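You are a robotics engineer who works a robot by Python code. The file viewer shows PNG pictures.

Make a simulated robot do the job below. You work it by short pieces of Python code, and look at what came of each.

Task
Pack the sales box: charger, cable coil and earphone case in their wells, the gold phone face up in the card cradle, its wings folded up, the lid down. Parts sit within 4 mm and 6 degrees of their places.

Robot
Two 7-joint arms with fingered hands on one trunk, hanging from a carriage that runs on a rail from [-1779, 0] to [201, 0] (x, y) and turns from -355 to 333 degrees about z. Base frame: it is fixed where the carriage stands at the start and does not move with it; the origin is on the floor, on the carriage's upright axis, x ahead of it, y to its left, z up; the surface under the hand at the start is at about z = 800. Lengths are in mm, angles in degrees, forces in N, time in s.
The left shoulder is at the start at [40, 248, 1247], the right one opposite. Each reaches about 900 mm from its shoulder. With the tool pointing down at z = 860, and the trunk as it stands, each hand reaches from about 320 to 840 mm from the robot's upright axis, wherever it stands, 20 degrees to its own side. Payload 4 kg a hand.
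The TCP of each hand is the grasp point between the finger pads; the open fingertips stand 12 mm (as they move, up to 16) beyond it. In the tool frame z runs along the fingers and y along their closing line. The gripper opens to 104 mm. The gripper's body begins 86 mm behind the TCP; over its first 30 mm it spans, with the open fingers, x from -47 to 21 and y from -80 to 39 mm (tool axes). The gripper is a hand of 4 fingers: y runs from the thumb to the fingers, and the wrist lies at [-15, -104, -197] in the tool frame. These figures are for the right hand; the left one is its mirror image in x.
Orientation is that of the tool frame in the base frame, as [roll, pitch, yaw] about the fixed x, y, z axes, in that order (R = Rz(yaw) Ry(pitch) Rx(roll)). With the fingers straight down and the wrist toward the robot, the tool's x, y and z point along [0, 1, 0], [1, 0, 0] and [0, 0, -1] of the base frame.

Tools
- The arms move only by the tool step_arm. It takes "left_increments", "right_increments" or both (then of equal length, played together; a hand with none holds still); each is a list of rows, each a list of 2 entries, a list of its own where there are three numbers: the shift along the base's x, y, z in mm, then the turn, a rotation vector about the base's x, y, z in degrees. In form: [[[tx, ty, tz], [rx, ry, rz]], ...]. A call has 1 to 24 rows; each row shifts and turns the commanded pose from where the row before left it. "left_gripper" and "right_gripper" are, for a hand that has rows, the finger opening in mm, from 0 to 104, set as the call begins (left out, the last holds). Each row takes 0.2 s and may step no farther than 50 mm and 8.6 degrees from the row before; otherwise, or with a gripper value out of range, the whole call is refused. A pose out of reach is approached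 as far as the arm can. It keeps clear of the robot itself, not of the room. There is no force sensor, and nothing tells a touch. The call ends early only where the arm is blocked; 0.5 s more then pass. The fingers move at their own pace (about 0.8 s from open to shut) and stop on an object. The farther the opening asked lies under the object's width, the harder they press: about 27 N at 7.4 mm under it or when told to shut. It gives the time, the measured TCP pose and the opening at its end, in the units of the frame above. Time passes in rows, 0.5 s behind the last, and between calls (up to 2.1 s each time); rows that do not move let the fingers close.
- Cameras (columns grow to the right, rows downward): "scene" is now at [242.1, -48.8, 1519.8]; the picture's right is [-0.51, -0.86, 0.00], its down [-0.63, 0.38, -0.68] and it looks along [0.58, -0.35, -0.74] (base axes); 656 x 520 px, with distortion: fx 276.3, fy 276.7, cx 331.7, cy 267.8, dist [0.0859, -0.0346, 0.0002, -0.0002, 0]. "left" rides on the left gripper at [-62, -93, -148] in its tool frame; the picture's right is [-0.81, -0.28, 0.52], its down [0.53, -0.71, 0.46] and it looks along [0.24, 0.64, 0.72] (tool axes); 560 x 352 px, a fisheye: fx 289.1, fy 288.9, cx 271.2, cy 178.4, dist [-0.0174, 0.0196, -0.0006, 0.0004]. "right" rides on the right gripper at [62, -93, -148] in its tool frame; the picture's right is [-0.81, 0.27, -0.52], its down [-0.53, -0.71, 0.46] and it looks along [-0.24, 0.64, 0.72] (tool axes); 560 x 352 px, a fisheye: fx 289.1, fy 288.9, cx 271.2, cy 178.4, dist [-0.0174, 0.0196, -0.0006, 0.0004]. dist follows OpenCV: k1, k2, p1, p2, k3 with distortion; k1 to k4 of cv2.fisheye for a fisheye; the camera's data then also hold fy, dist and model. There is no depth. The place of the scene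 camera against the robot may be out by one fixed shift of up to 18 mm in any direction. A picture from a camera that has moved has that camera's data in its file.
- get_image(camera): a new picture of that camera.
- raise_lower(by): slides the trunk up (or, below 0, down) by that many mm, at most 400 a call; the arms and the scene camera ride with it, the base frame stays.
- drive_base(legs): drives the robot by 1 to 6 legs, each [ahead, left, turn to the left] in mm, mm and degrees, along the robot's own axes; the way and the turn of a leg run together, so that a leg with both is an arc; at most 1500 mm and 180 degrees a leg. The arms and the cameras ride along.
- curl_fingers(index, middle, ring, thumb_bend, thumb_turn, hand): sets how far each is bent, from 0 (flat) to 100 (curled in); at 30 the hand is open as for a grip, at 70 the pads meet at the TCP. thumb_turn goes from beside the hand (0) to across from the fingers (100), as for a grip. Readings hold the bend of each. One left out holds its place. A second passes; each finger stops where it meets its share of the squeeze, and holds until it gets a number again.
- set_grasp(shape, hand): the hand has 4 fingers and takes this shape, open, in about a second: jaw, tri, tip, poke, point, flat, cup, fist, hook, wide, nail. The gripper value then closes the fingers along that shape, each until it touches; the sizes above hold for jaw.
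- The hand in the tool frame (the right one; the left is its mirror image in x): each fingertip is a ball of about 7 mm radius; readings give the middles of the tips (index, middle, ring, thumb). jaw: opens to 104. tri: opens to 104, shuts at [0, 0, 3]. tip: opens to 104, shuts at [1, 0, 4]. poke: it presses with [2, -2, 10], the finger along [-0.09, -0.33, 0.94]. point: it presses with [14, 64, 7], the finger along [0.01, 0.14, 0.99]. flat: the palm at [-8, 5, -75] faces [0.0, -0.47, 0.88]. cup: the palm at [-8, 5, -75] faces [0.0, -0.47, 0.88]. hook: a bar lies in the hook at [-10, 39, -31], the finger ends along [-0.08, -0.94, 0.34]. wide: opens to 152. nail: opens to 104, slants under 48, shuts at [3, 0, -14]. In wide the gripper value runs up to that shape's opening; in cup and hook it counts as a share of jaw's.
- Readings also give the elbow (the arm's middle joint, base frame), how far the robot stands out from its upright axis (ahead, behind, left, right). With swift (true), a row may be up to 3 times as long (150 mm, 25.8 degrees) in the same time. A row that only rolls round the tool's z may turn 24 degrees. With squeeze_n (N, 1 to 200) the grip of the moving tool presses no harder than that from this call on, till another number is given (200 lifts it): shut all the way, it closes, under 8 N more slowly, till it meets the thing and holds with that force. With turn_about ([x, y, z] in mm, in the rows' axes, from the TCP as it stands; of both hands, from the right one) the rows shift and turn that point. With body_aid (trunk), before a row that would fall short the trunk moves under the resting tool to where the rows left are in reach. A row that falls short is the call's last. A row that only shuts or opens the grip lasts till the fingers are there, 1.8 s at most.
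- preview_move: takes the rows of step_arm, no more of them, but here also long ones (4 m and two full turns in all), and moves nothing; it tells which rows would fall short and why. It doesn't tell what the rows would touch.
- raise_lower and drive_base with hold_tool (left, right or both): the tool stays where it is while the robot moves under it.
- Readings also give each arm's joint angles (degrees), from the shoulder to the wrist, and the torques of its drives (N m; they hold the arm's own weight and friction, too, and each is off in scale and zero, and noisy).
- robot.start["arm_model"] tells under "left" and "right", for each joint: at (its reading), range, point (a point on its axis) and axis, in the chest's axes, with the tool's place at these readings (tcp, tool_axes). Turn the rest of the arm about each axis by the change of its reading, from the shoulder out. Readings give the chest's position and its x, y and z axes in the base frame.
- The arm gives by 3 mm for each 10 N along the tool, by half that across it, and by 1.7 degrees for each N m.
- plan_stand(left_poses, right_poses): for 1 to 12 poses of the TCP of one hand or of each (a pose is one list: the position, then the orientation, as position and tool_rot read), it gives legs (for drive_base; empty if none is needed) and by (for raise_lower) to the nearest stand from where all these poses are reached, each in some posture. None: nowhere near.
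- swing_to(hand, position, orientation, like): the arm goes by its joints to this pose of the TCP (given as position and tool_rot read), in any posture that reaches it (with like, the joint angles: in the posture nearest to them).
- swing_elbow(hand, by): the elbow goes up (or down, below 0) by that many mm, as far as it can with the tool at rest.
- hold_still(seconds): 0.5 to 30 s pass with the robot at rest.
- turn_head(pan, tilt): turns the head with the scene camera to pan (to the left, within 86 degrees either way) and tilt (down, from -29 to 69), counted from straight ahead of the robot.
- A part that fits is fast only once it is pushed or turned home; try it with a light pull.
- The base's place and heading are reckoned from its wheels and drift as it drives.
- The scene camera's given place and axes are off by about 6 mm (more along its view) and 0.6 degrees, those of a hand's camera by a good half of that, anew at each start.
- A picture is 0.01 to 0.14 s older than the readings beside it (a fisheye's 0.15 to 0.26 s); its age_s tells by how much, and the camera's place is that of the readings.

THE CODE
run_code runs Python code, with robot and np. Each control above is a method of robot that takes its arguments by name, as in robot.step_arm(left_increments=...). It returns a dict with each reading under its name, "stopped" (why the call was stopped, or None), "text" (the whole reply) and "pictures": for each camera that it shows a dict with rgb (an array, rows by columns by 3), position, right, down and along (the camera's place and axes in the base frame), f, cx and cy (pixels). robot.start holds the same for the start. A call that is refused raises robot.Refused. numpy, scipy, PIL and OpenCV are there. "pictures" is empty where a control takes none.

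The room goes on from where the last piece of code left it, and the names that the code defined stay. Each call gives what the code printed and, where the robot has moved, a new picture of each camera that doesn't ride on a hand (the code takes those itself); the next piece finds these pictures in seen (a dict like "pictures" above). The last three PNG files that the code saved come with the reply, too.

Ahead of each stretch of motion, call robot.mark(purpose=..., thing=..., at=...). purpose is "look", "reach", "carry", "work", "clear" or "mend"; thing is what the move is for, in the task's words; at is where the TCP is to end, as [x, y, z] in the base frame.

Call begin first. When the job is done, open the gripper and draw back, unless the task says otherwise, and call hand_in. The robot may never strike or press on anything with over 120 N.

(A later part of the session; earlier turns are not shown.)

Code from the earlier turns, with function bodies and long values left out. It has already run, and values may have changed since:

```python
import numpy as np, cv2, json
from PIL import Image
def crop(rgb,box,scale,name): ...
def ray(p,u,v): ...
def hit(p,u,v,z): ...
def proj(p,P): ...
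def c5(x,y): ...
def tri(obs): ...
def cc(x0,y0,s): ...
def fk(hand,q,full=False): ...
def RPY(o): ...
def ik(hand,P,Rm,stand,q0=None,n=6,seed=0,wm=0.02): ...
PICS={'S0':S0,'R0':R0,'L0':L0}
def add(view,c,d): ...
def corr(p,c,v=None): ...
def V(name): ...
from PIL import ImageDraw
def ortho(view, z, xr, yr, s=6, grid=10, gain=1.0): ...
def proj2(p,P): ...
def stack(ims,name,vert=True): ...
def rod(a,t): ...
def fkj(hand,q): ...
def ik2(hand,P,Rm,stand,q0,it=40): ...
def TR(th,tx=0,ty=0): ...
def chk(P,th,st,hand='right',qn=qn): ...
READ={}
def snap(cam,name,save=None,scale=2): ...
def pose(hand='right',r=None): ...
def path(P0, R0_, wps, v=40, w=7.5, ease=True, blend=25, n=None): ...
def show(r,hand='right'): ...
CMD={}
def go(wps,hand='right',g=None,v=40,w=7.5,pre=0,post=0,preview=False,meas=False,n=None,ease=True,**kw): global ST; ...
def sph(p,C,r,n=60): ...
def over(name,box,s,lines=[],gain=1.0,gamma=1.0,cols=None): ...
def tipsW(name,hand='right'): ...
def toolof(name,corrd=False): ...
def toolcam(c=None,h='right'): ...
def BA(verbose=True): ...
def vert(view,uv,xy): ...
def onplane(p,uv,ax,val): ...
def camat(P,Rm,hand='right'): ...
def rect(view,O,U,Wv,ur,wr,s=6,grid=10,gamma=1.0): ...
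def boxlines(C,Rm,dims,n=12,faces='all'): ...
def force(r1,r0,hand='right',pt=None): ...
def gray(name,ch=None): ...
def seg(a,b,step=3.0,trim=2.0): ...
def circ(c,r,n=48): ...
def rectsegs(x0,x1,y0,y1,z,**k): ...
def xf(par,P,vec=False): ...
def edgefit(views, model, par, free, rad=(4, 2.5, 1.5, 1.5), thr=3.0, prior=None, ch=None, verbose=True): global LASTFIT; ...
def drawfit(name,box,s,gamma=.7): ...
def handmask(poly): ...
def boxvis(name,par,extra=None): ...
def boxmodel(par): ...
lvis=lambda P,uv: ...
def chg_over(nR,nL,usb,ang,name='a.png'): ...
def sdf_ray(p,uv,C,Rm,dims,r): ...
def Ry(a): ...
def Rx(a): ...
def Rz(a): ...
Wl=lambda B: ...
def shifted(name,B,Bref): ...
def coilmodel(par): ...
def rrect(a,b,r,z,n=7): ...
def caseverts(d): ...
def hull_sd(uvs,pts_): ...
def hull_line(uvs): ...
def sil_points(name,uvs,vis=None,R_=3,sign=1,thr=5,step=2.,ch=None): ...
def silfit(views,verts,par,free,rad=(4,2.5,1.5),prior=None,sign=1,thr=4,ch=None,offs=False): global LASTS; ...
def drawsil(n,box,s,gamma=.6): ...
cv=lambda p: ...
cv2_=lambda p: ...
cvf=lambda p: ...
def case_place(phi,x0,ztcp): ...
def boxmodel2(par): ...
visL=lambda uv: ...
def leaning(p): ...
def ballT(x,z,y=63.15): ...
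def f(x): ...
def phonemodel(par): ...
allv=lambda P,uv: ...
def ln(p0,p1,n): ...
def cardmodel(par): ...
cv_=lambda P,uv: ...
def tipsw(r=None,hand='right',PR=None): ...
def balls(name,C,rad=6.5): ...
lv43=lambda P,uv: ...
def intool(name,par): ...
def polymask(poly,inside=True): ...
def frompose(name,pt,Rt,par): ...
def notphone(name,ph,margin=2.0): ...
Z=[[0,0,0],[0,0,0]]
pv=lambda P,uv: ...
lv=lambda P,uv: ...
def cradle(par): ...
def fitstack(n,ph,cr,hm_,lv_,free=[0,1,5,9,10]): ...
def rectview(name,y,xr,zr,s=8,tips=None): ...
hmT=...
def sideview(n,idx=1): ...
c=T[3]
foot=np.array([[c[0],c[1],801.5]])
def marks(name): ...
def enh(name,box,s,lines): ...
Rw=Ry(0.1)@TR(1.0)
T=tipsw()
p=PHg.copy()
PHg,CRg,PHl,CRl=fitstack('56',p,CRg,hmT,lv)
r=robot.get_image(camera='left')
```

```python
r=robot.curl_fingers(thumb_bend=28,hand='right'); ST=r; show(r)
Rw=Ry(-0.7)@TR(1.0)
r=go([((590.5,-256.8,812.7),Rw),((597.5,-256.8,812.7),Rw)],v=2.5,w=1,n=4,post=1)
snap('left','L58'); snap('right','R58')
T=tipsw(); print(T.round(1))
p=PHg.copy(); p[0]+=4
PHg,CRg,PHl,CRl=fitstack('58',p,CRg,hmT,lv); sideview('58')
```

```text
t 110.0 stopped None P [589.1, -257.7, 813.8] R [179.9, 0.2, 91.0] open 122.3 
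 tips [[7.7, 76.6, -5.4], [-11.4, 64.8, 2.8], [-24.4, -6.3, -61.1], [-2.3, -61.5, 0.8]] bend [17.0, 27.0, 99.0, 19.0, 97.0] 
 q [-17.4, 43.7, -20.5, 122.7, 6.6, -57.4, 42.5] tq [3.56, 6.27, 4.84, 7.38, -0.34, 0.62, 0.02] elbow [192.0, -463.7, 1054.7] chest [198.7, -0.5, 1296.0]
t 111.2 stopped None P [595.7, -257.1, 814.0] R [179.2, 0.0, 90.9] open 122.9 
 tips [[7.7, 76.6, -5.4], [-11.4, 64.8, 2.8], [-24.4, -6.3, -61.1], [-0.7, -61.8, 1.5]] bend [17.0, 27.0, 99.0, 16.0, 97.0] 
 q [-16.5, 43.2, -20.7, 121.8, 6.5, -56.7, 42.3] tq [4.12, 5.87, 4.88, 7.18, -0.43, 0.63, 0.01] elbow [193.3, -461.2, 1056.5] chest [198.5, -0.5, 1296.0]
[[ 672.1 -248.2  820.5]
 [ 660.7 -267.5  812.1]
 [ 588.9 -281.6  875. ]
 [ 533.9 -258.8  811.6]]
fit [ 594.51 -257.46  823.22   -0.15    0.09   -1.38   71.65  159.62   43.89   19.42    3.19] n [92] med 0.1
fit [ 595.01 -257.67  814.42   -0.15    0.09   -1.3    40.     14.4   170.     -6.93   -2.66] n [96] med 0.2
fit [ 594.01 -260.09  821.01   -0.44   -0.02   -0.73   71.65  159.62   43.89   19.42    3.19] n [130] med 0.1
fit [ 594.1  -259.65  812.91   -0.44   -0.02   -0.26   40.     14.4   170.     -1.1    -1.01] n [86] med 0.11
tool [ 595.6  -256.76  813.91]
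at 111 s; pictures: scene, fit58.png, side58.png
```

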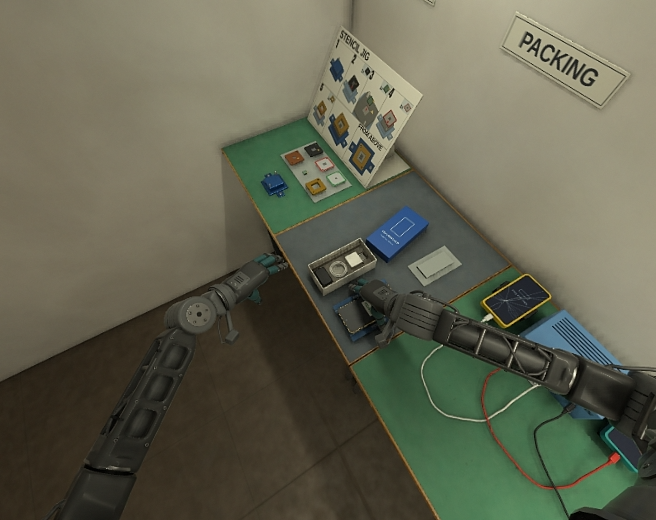

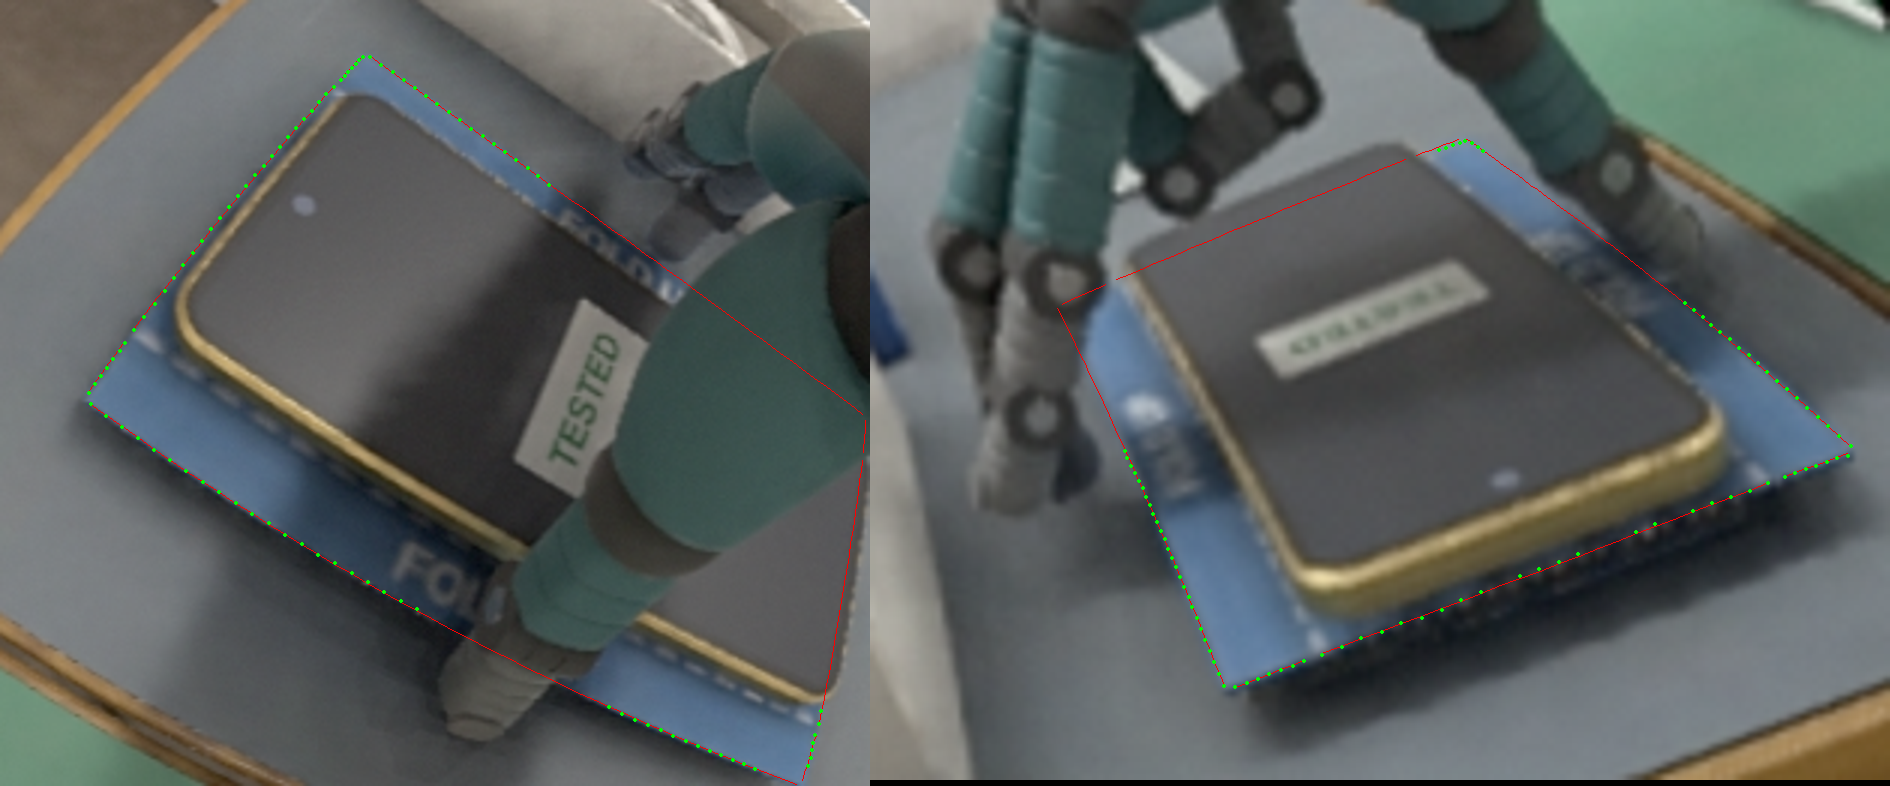

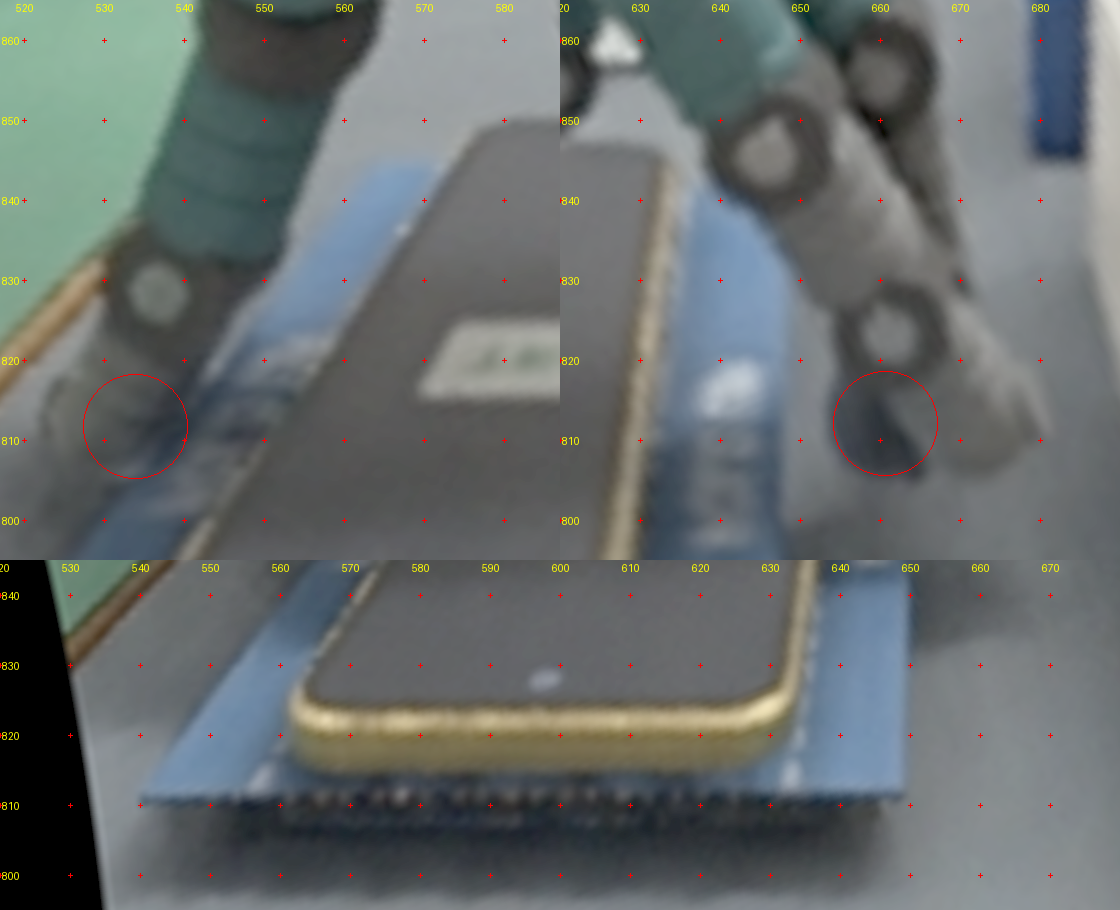

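```python
robot.mark(purpose='mend',thing='wings of the card cradle',at=[582,-256,813])
r=go([((594.5,-256.6,813.0),Ry(-0.2)@TR(1.0))],n=1,squeeze_n=25)
r=robot.curl_fingers(index=9,middle=16,hand='right'); ST=r; show(r)
ft=np.array(r['right_fingertips']); print(ft)
assert ft[1,1]>77 and ft[0,1]>81
Rw=Ry(1.1)@TR(1.5)
r=go([((581.5,-256.2,813.3),Rw)],n=3,post=1,squeeze_n=12)
snap('left','L59'); snap('right','R59')
T=tipsw(); print(T.round(1))
PHg,CRg,PHl,CRl=fitstack('59',PHg,CRg,hmT,lv); sideview('59')
```

```text
t 111.8 stopped None P [593.3, -257.4, 814.9] R [179.8, 0.2, 90.9] open 117.4 
 tips [[7.2, 71.1, -2.2], [-11.4, 64.8, 2.8], [-24.4, -6.3, -61.1], [0.3, -61.0, 1.1]] bend [20.0, 27.0, 99.0, 32.0, 97.0] 
 q [-16.4, 43.4, -20.7, 122.2, 7.0, -57.7, 42.1] tq [3.47, 6.79, 4.96, 7.45, -0.32, 0.62, 0.0] elbow [197.3, -461.9, 1057.3] chest [198.6, -0.5, 1296.0]
t 113.1 stopped None P [593.3, -257.4, 814.9] R [179.8, 0.2, 90.9] open 129.5 
 tips [[9.0, 82.6, -11.1], [-10.3, 81.9, -1.7], [-24.4, -6.3, -61.1], [0.3, -61.0, 1.1]] bend [11.0, 16.0, 99.0, 32.0, 97.0] 
 q [-16.4, 43.4, -20.7, 122.2, 7.1, -57.7, 42.1] tq [3.74, 6.3, 4.9, 7.38, -0.34, 0.59, 0.02] elbow [197.3, -461.9, 1057.3] chest [198.7, -0.5, 1296.0]
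[[  9.   82.6 -11.1]
 [-10.3  81.9  -1.7]
 [-24.4  -6.3 -61.1]
 [  0.3 -61.    1.1]]
t 114.3 stopped None P [580.8, -257.0, 813.9] R [-178.9, -0.1, 91.4] open 133.6 
 tips [[10.2, 87.2, -13.9], [-10.3, 81.9, -1.7], [-24.4, -6.3, -61.1], [0.3, -61.0, 1.1]] bend [8.0, 16.0, 99.0, 32.0, 97.0] 
 q [-17.9, 44.5, -20.3, 123.5, 8.2, -58.1, 42.1] tq [2.9, 6.88, 4.89, 7.42, -0.25, 0.49, 0.02] elbow [190.4, -468.3, 1062.1] chest [198.7, -0.5, 1296.0]
[[ 668.  -244.7  826.1]
 [ 662.9 -265.3  814. ]
 [ 576.3 -281.6  875.1]
 [ 519.8 -258.2  814. ]]
fit [ 594.8  -258.33  822.63   -0.21    0.17   -1.44   71.65  159.62   43.89   19.42    3.19] n [81] med 0.1
fit [ 595.2  -258.56  813.83   -0.21    0.17   -1.34   40.     14.4   170.     -4.48   -1.6 ] n [98] med 0.21
fit [ 595.94 -260.2   821.08   -0.46   -0.04   -1.47   71.65  159.62   43.89   19.42    3.19] n [129] med 0.1
fit [ 596.01 -259.8   812.97   -0.46   -0.04   -1.15   40.     14.4   170.     -0.82   -1.35] n [83] med 0.11
tool [ 580.91 -256.63  813.26]
at 114 s; pictures: scene, fit59.png, side59.png
```

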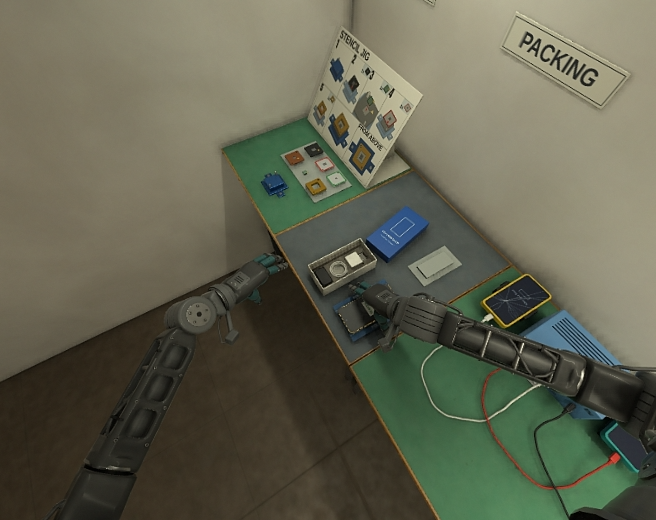

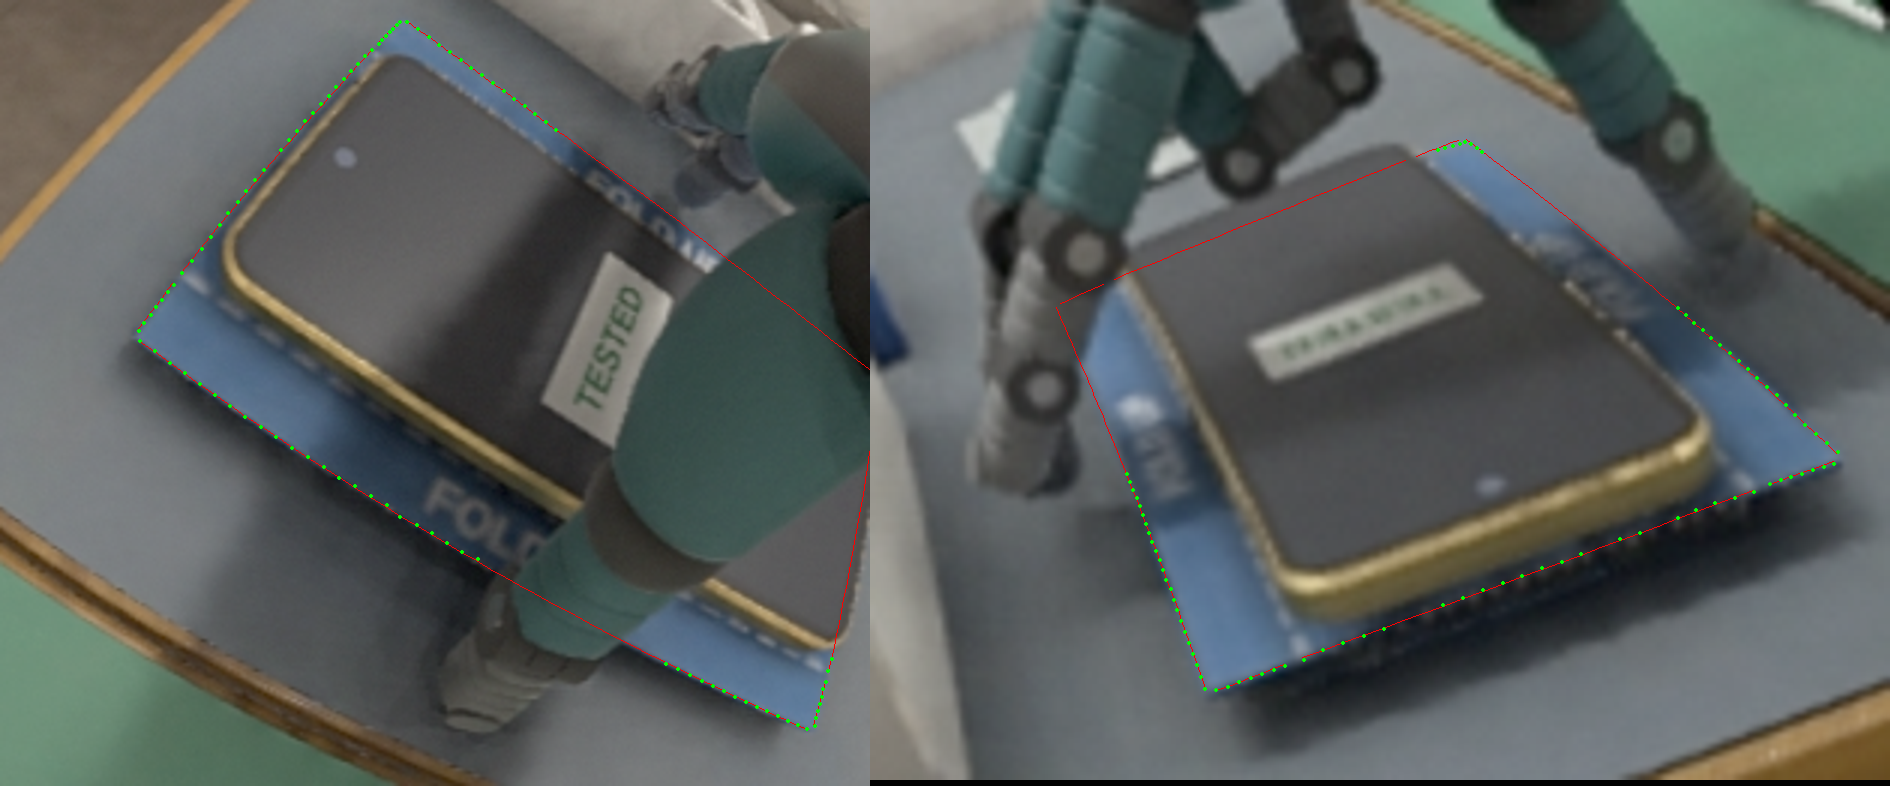

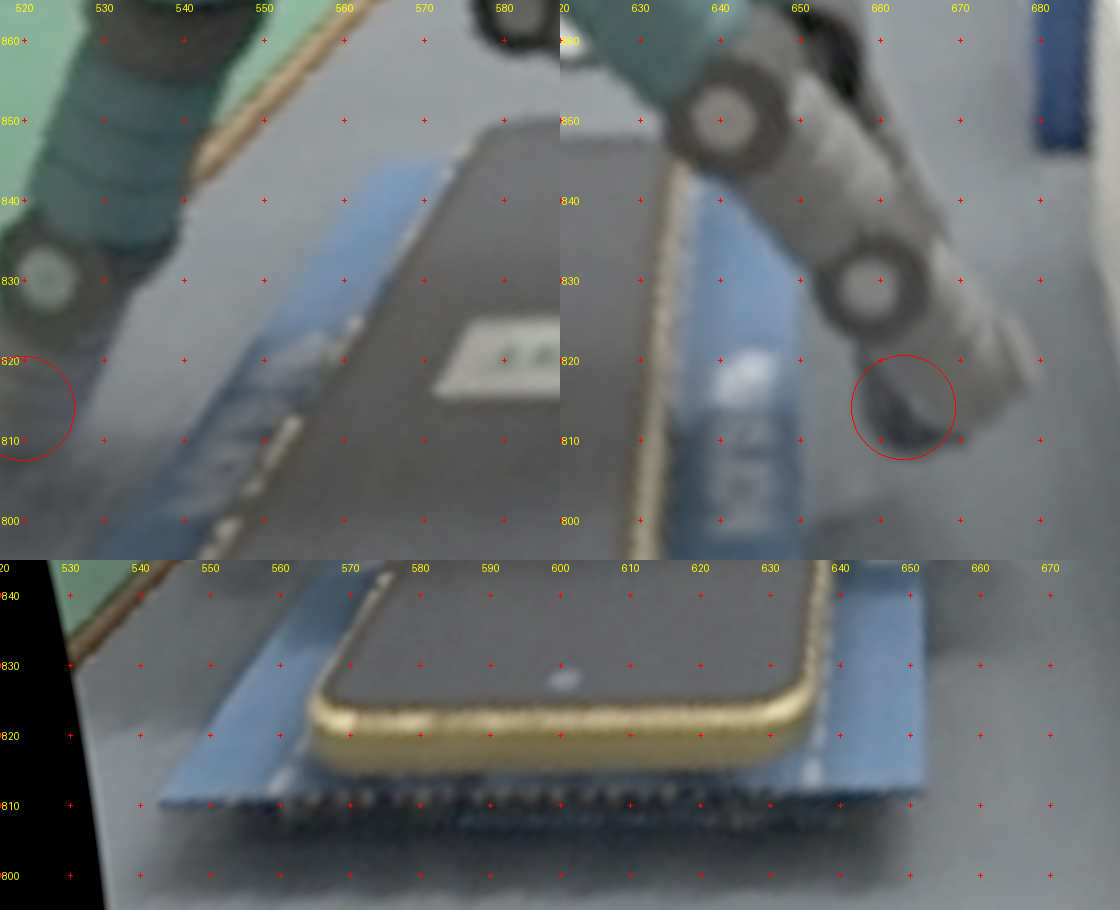

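```python
robot.mark(purpose='work',thing='wings of the card cradle',at=[582,-256,822])
r=robot.curl_fingers(middle=27,thumb_bend=46,hand='right'); ST=r; show(r)
r=robot.hold_still(seconds=0.8); ST=r; show(r)
snap('left','L60'); snap('right','R60')
T=tipsw(); print(T.round(1))
hmT=handmask([(215,330),(228,285),(250,255),(275,225),(288,205),(310,185),(275,165),(275,120),(295,105),(335,95),(560,95),(560,352),(440,352),(385,250),(330,285),(280,322),(250,340)])
PHg,CRg,PHl,CRl=fitstack('60',PHg,CRg,hmT,lv); sideview('60')
```

```text
t 115.6 stopped None P [580.3, -257.3, 813.6] R [-178.8, -0.1, 91.4] open 119.7 
 tips [[10.2, 87.2, -13.9], [-12.3, 71.2, 3.2], [-24.4, -6.3, -61.1], [3.9, -45.6, 2.9]] bend [8.0, 23.0, 99.0, 48.0, 96.0] 
 q [-17.9, 44.5, -20.3, 123.5, 8.3, -58.1, 42.0] tq [3.64, 6.7, 4.92, 7.54, -0.22, 0.62, 0.03] elbow [190.4, -468.3, 1062.1] chest [198.6, -0.6, 1296.0]
t 116.4 stopped None P [580.4, -257.2, 813.9] R [-178.8, -0.1, 91.4] open 116.7 
 tips [[10.2, 87.2, -13.9], [-12.3, 73.0, 2.1], [-24.4, -6.3, -61.1], [7.0, -43.4, 4.6]] bend [8.0, 22.0, 99.0, 49.0, 95.0] 
 q [-17.9, 44.5, -20.3, 123.6, 8.2, -58.1, 42.1] tq [3.47, 6.12, 4.9, 7.44, -0.28, 0.6, 0.02] elbow [190.4, -468.3, 1062.1] chest [198.6, -0.6, 1296.0]
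[[ 667.6 -244.9  826. ]
 [ 653.6 -267.7  810.3]
 [ 576.  -281.8  875.1]
 [ 536.8 -251.3  810.2]]
fit [ 594.91 -255.02  821.91   -0.16    0.13   -7.03   71.65  159.62   43.89   19.42    3.19] n [89] med 0.1
fit [ 595.67 -255.65  813.11   -0.16    0.13   -6.59   40.     14.4   170.     -6.86   -0.12] n [80] med 0.12
fit [ 595.59 -257.5   820.7    -0.52    0.01   -7.21   71.65  159.62   43.89   19.42    3.19] n [128] med 0.11
fit [ 595.97 -257.01  812.59   -0.52    0.01   -6.64   40.     14.4   170.     -0.79    1.12] n [76] med 0.1
tool [ 580.5  -256.76  813.36]
at 117 s; pictures: scene, fit60.png, side60.png
```

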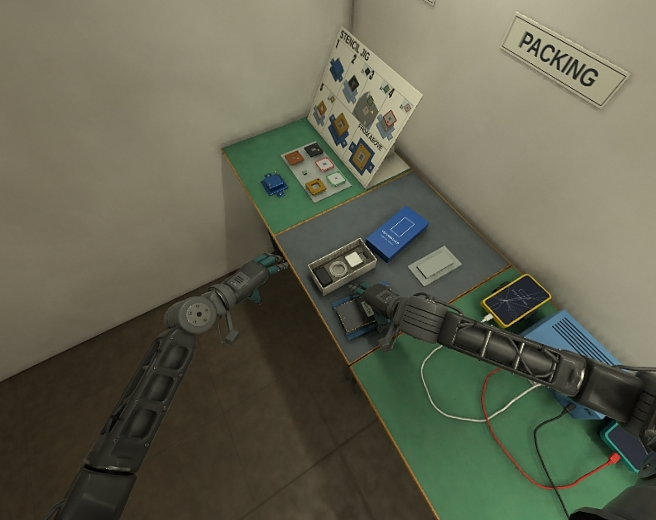

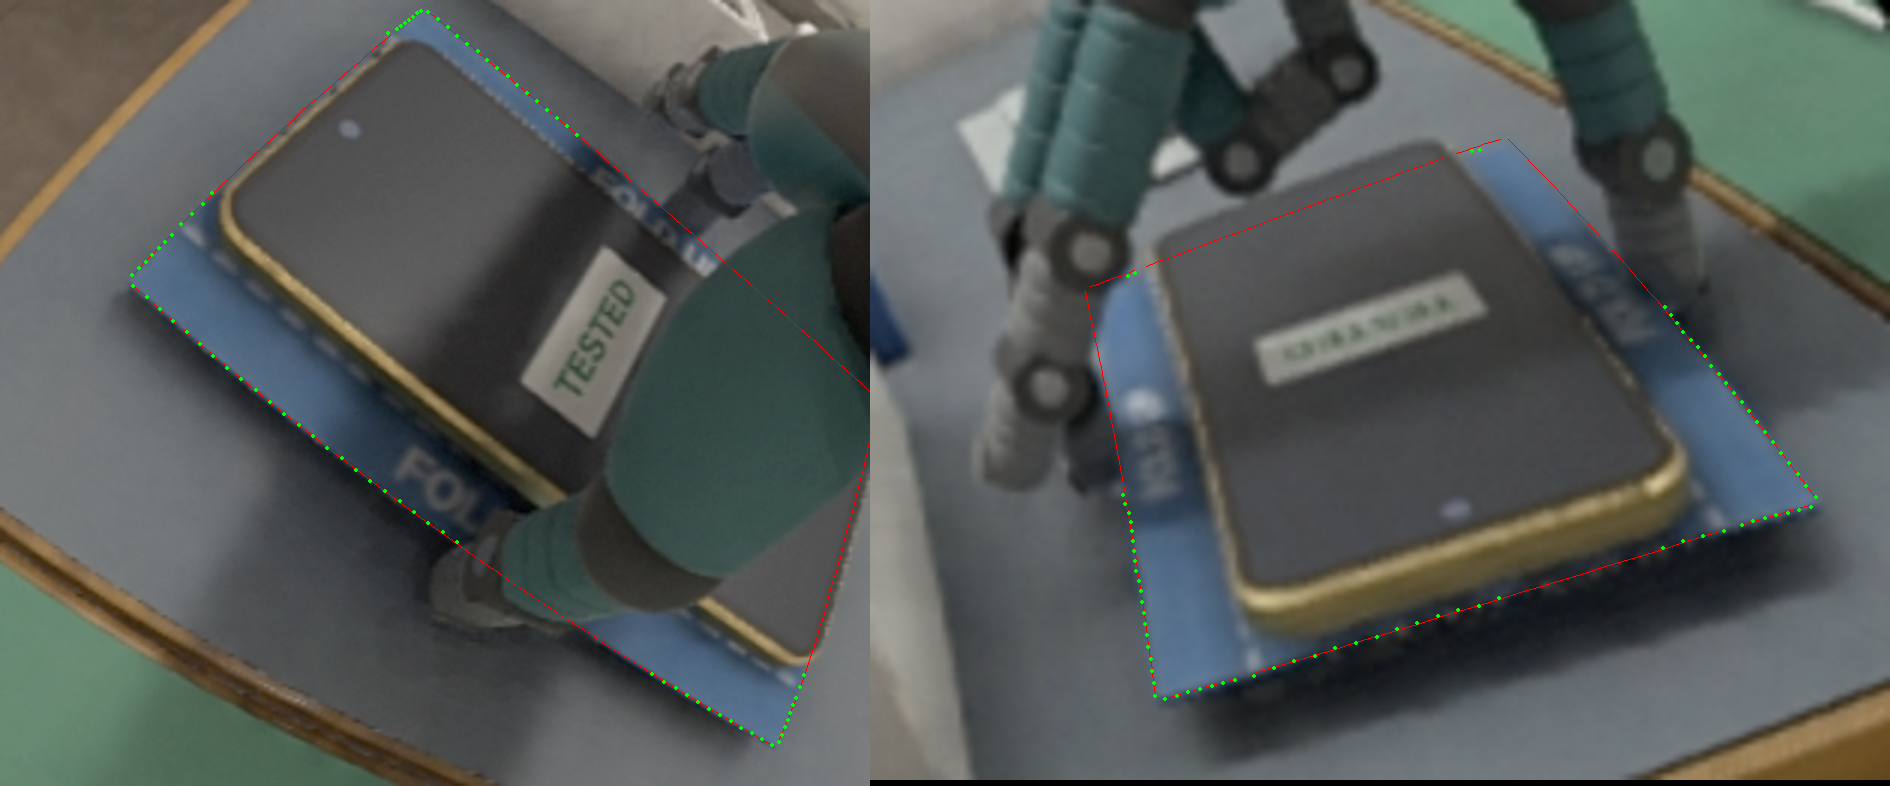

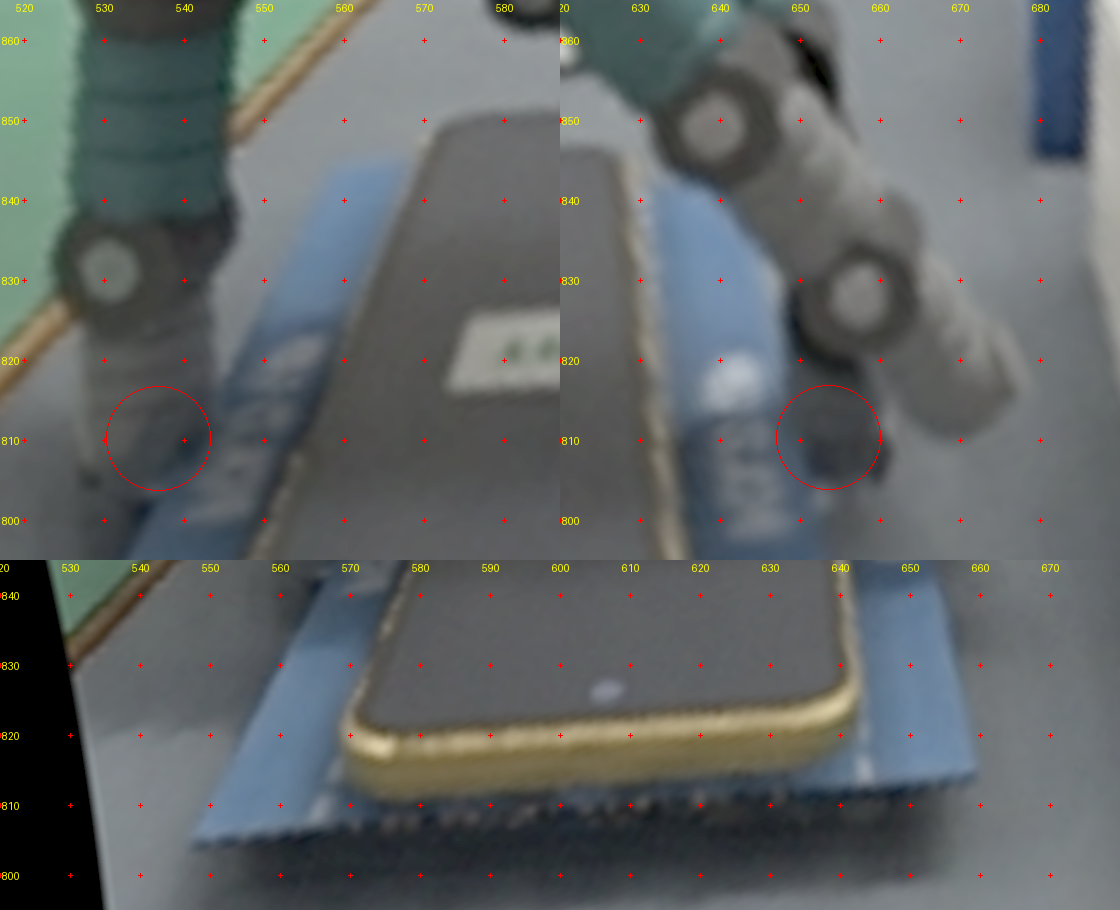

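```python
rows=[[[0,0,2.5],[0,0,0]],[[0,0,3],[0,0,0]],[[0,0,2.5],[0,0,0]],Z]
r=robot.step_arm(right_increments=rows); ST=r; show(r); CMD['right']=(CMD['right'][0]+[0,0,8],CMD['right'][1])
snap('left','L61'); snap('right','R61')
T=tipsw(); print(T.round(1))
stack([over('R61',(80,80,370,352),3,gamma=.6),over('L61',(390,10,560,150),6,gamma=.6)],'f61.png',False); sideview('61')
```

```text
t 118.1 stopped None P [581.3, -256.7, 823.3] R [-178.9, -0.1, 91.4] open 120.2 
 tips [[10.2, 87.2, -13.9], [-10.0, 63.8, 4.8], [-24.4, -6.3, -61.1], [4.6, -46.1, 2.6]] bend [8.0, 28.0, 99.0, 45.0, 96.0] 
 q [-17.9, 44.8, -19.9, 124.8, 8.7, -59.3, 42.1] tq [3.23, 5.91, 4.96, 7.3, -0.4, 0.66, 0.02] elbow [192.3, -469.0, 1064.6] chest [198.6, -0.5, 1296.0]
[[ 668.5 -244.4  835.5]
 [ 645.2 -265.1  817.3]
 [ 576.8 -281.3  884.5]
 [ 535.1 -253.2  821.6]]
at 118 s; pictures: scene, f61.png, side61.png
```

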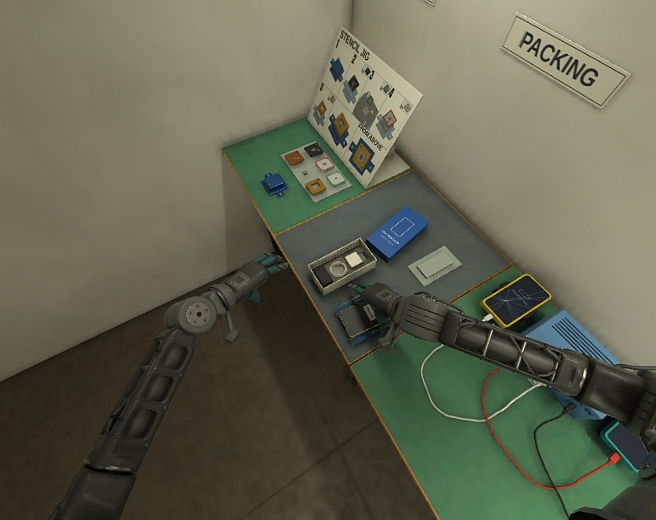

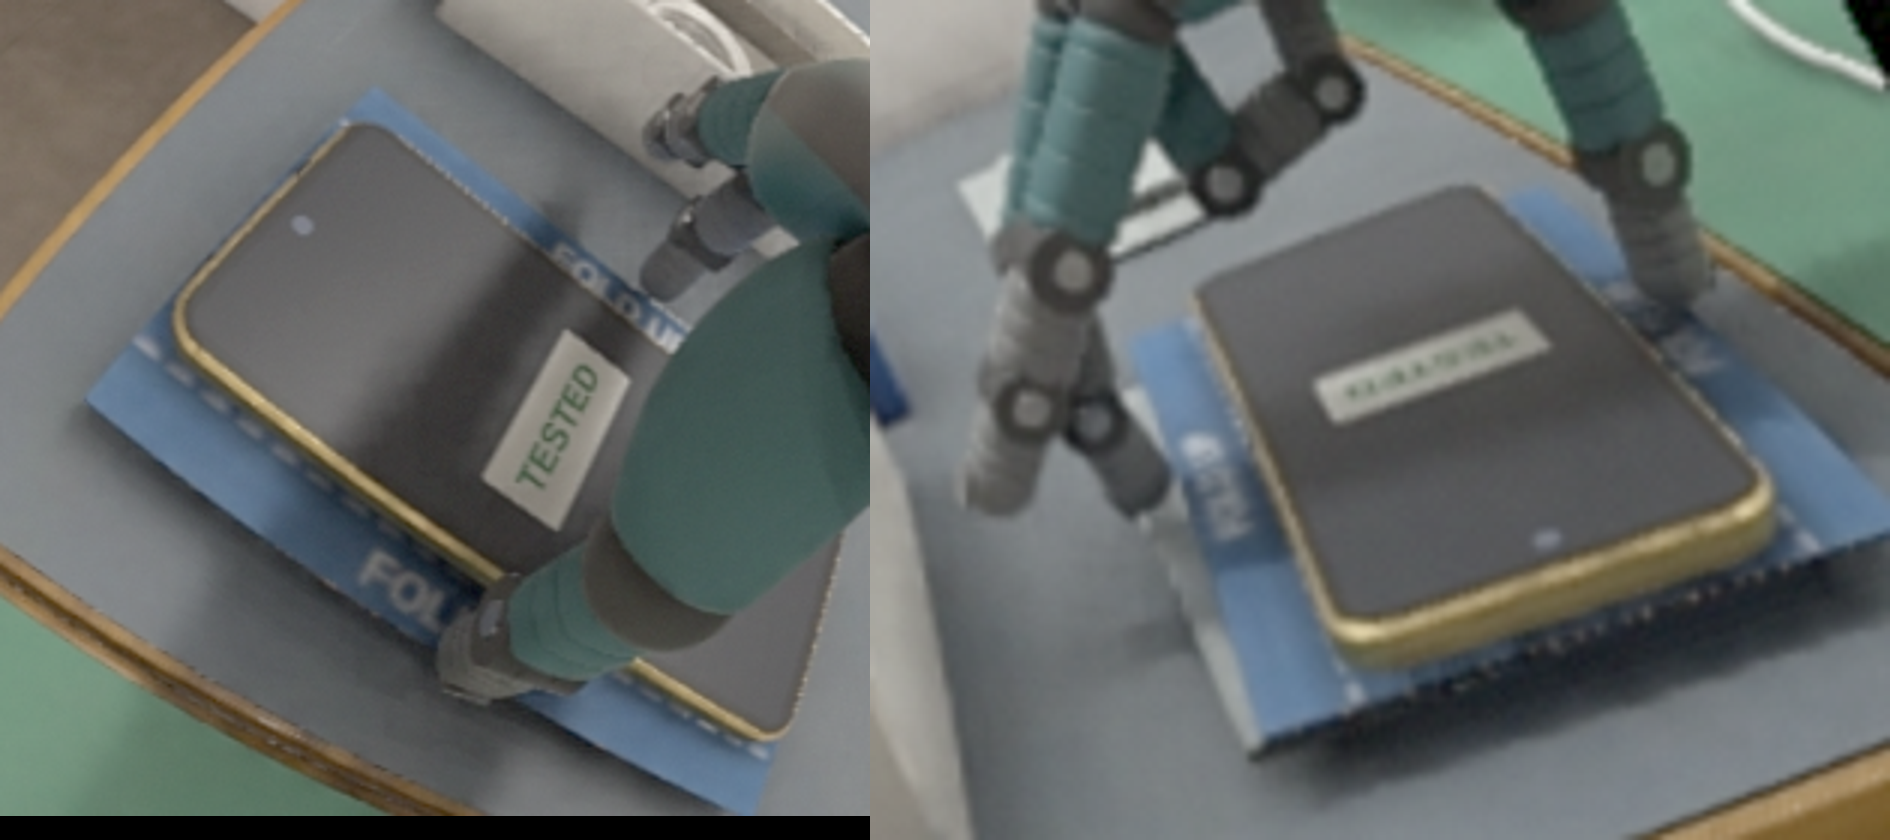

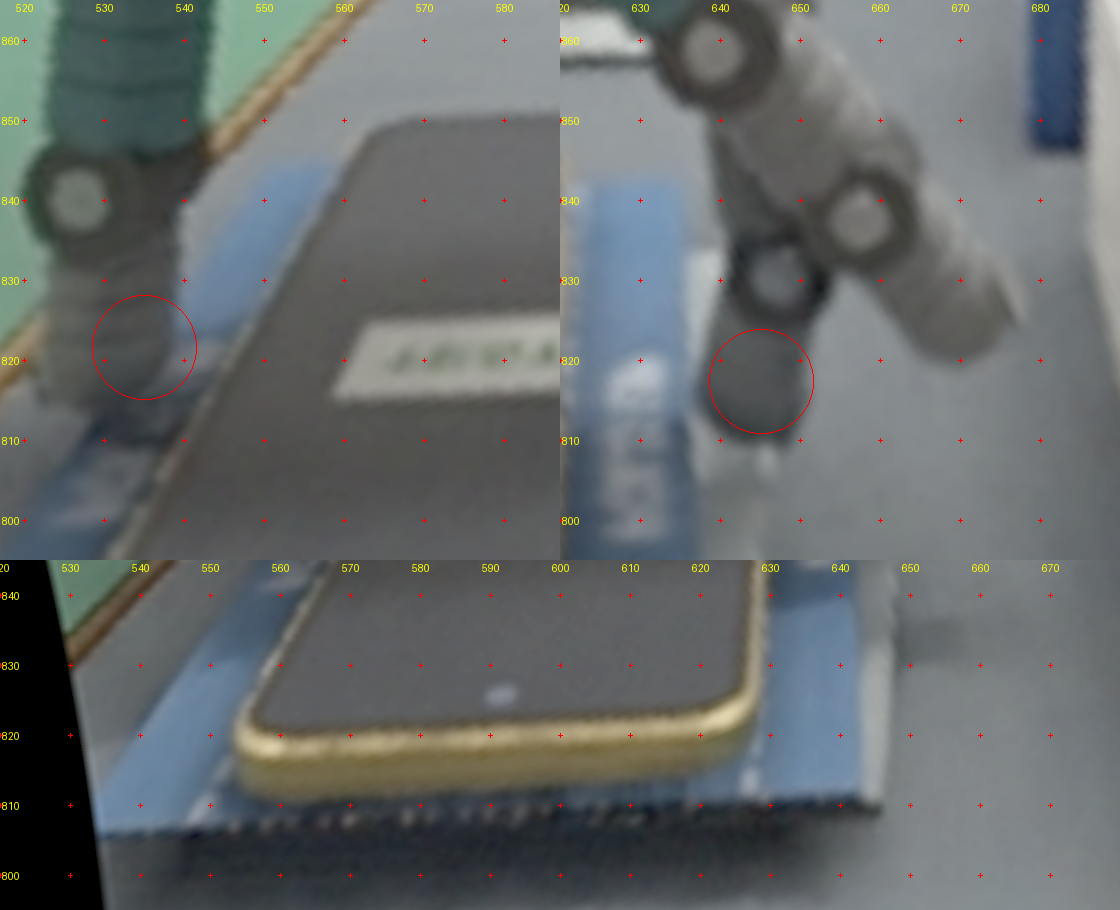

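```python
hmT=handmask([(222,315),(228,285),(250,255),(275,225),(288,205),(310,185),(288,180),(290,150),(300,140),(292,120),(305,105),(335,95),(560,95),(560,352),(440,352),(385,250),(330,285),(280,312),(240,320)])
p=PHg.copy(); p[0]=584; p[5]=-4.5; p[1]=-256
PHg,CRg,PHl,CRl=fitstack('61',p,CRg,hmT,lv)
a=ortho('S41',805,(540,680),(-580,-400),s=5); 
b=ortho('R44',812,(540,680),(-580,-400),s=5); stack([a,b],'stand.png',False)
```

```text
fit [ 583.13 -254.02  823.7    -0.02   -0.05   -4.99   71.65  159.62   43.89   19.42    3.19] n [98] med 0.11
fit [ 583.46 -254.33  814.9    -0.02   -0.05   -4.24   40.     14.4   170.     -6.08   -1.13] n [102] med 0.19
fit [ 583.04 -255.53  821.24   -0.44   -0.16   -5.14   71.65  159.62   43.89   19.42    3.19] n [109] med 0.09
fit [ 582.74 -255.23  813.13   -0.44   -0.16   -4.3    40.     14.4   170.     -1.13   -2.61] n [95] med 0.1
tool [ 581.39 -255.75  823.06]
at 118 s; pictures: fit61.png, stand.png
```

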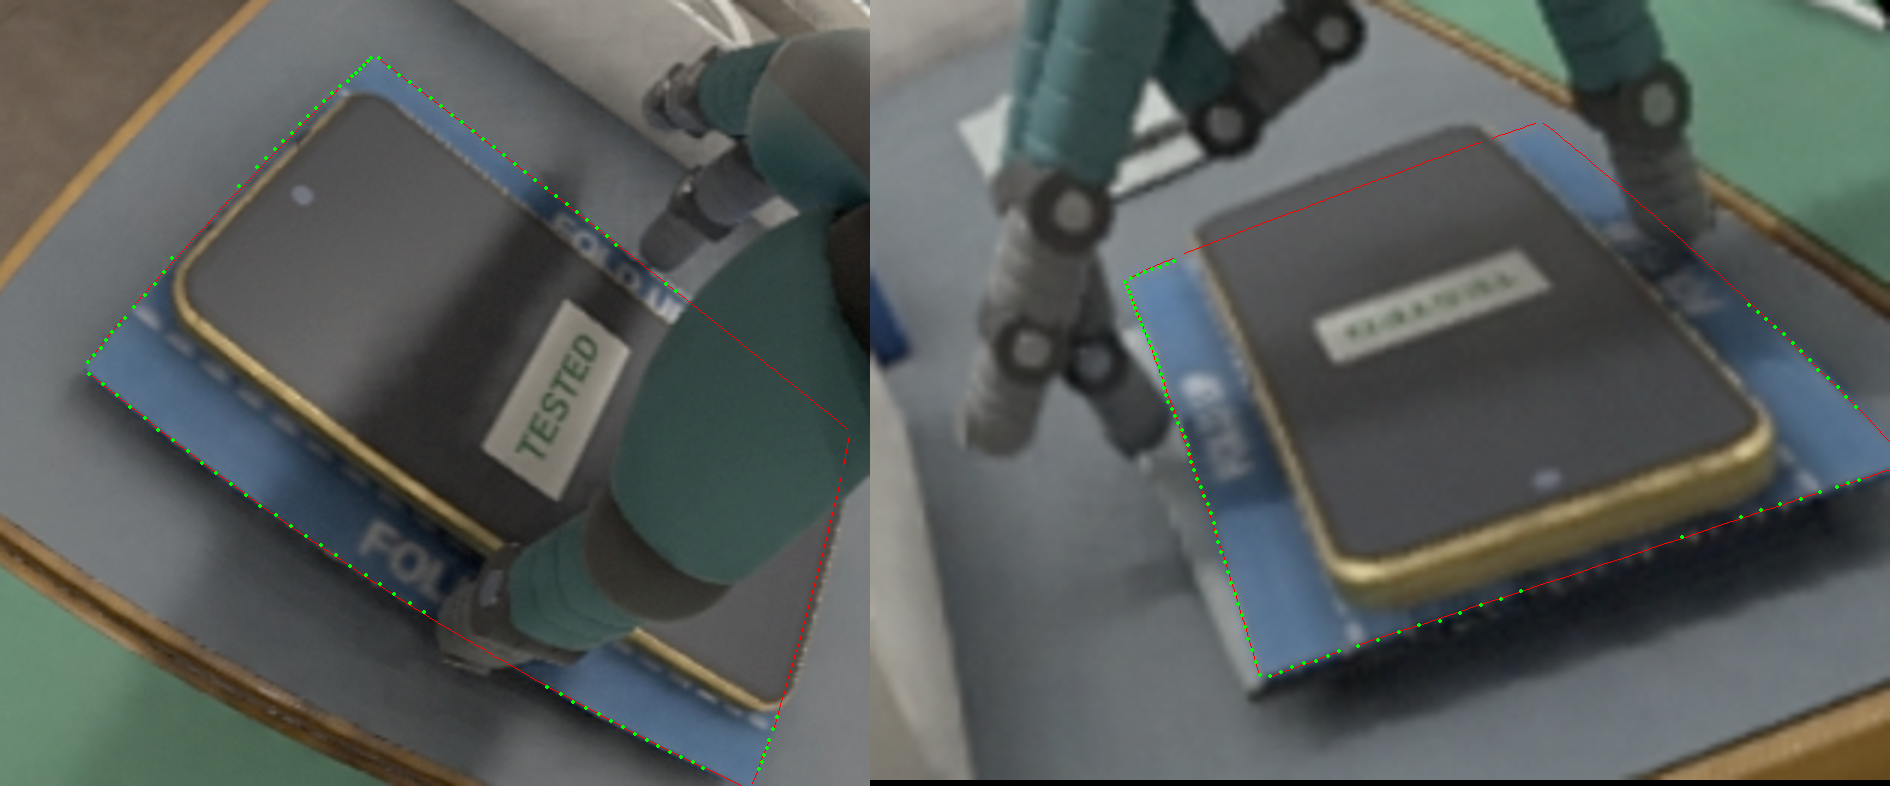

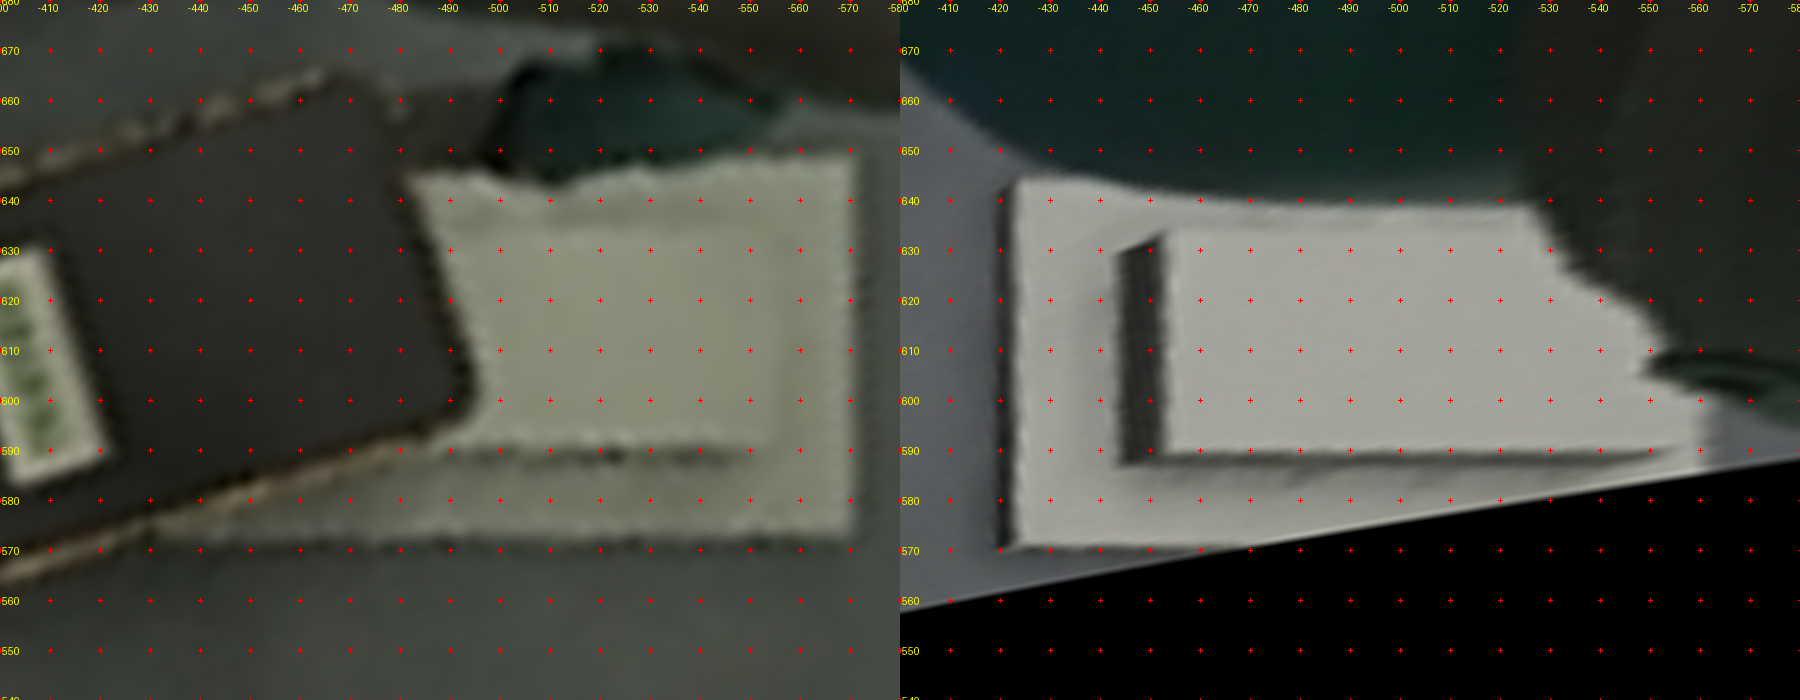

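```python
robot.mark(purpose='reach',thing='near wing of the card cradle',at=[554,-252,823])
yawc=-4.3; Cc0=np.array([583.4,-255.0,814.1])
def cardpt(x,y,z): return Cc0+Rz(yawc)@np.array([x,y,z],float)
def tcp_for(tip_tool,world,R_): return np.array(world)-R_@np.array(tip_tool,float)
Rt=Rz(yawc)@Ry(-15)@TR(0)
P1=tcp_for((4,-46,2.6),cardpt(-68,0,12),Rt)
P2=tcp_for((0,-35.5,3.3),cardpt(-65,0,1.0),Rt)
print(P1,P2)
P0=CMD['right'][0]
go([(P0+[-4,0,7],Rz(0)@Ry(-2)@TR(0)),(P1,Rt),(P2,Rt)],preview=True)
r=go([(P0+[-4,0,7],Ry(-2)@TR(0)),(P1,Rt)],v=12,w=6,squeeze_n=40)
r=go([(P1+[-4,0,0],Rt),(P2,Rt)],g=54,v=6,pre=1,post=2)
snap('left','L62'); snap('right','R62')
T=tipsw(); print(T.round(1))
stack([over('R62',(80,80,370,352),3,gamma=.6),over('L62',(390,10,560,150),6,gamma=.6)],'f62.png',False)
def sideview(n,idx=1,x0=505):
    T=tipsw(READ['L'+n]); a=rectview('L'+n,T[3][1],(x0,x0+70),(795,865),8,[T[3]]); b=rectview('L'+n,T[idx][1],(T[idx][0]//10*10-35,T[idx][0]//10*10+35),(795,865),8,[T[idx]])
    c=rectview('L'+n,YEND,(520,680),(795,845),7)
    o=Image.new('RGB',(a.width*2,a.height+c.height)); o.paste(a,(0,0)); o.paste(b,(a.width,0)); o.paste(c,(0,a.height)); o.save('side'+n+'.png')
YEND=-170; sideview('62',0)
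```

```text
[ 558.93 -257.17  840.52] [ 551.93 -252.63  827.48]
5 every row is in reach
right fingertips at the last pose, as now bent (base frame): [[632.0, -250.0, 864.0], [613.0, -268.0, 840.0], [528.0, -277.0, 885.0], [507.0, -246.0, 813.0]]
t 119.6 stopped None P [559.0, -259.4, 841.5] R [165.0, 0.1, 85.7] open 113.2 
 tips [[10.2, 87.2, -13.9], [-10.0, 63.8, 4.8], [-24.4, -6.3, -61.1], [5.2, -39.6, 2.9]] bend [8.0, 28.0, 99.0, 55.0, 96.0] 
 q [-35.4, 38.4, -14.3, 130.8, -20.7, -47.0, 56.3] tq [-0.31, 4.45, 2.99, 8.3, -0.52, 0.49, -0.02] elbow [109.6, -443.5, 1069.5] chest [198.8, -0.5, 1296.6]
t 121.7 stopped None P [552.0, -254.7, 828.1] R [165.1, 0.1, 85.7] open 53.4 
 tips [[8.6, 34.1, 3.4], [-9.1, 33.2, 4.1], [-24.7, -6.9, -54.8], [0.2, -33.2, 2.7]] bend [49.0, 49.0, 95.0, 50.0, 100.0] 
 q [-36.1, 36.7, -15.2, 129.3, -23.4, -45.5, 56.8] tq [-0.57, 4.98, 3.25, 8.11, -0.39, 0.58, 0.03] elbow [104.4, -435.3, 1065.1] chest [198.7, -0.5, 1296.6]
[[ 586.4 -248.7  833.6]
 [ 584.4 -266.3  832.7]
 [ 529.5 -277.7  879.3]
 [ 520.7 -252.2  817. ]]
at 122 s; pictures: scene, f62.png, side62.png
```

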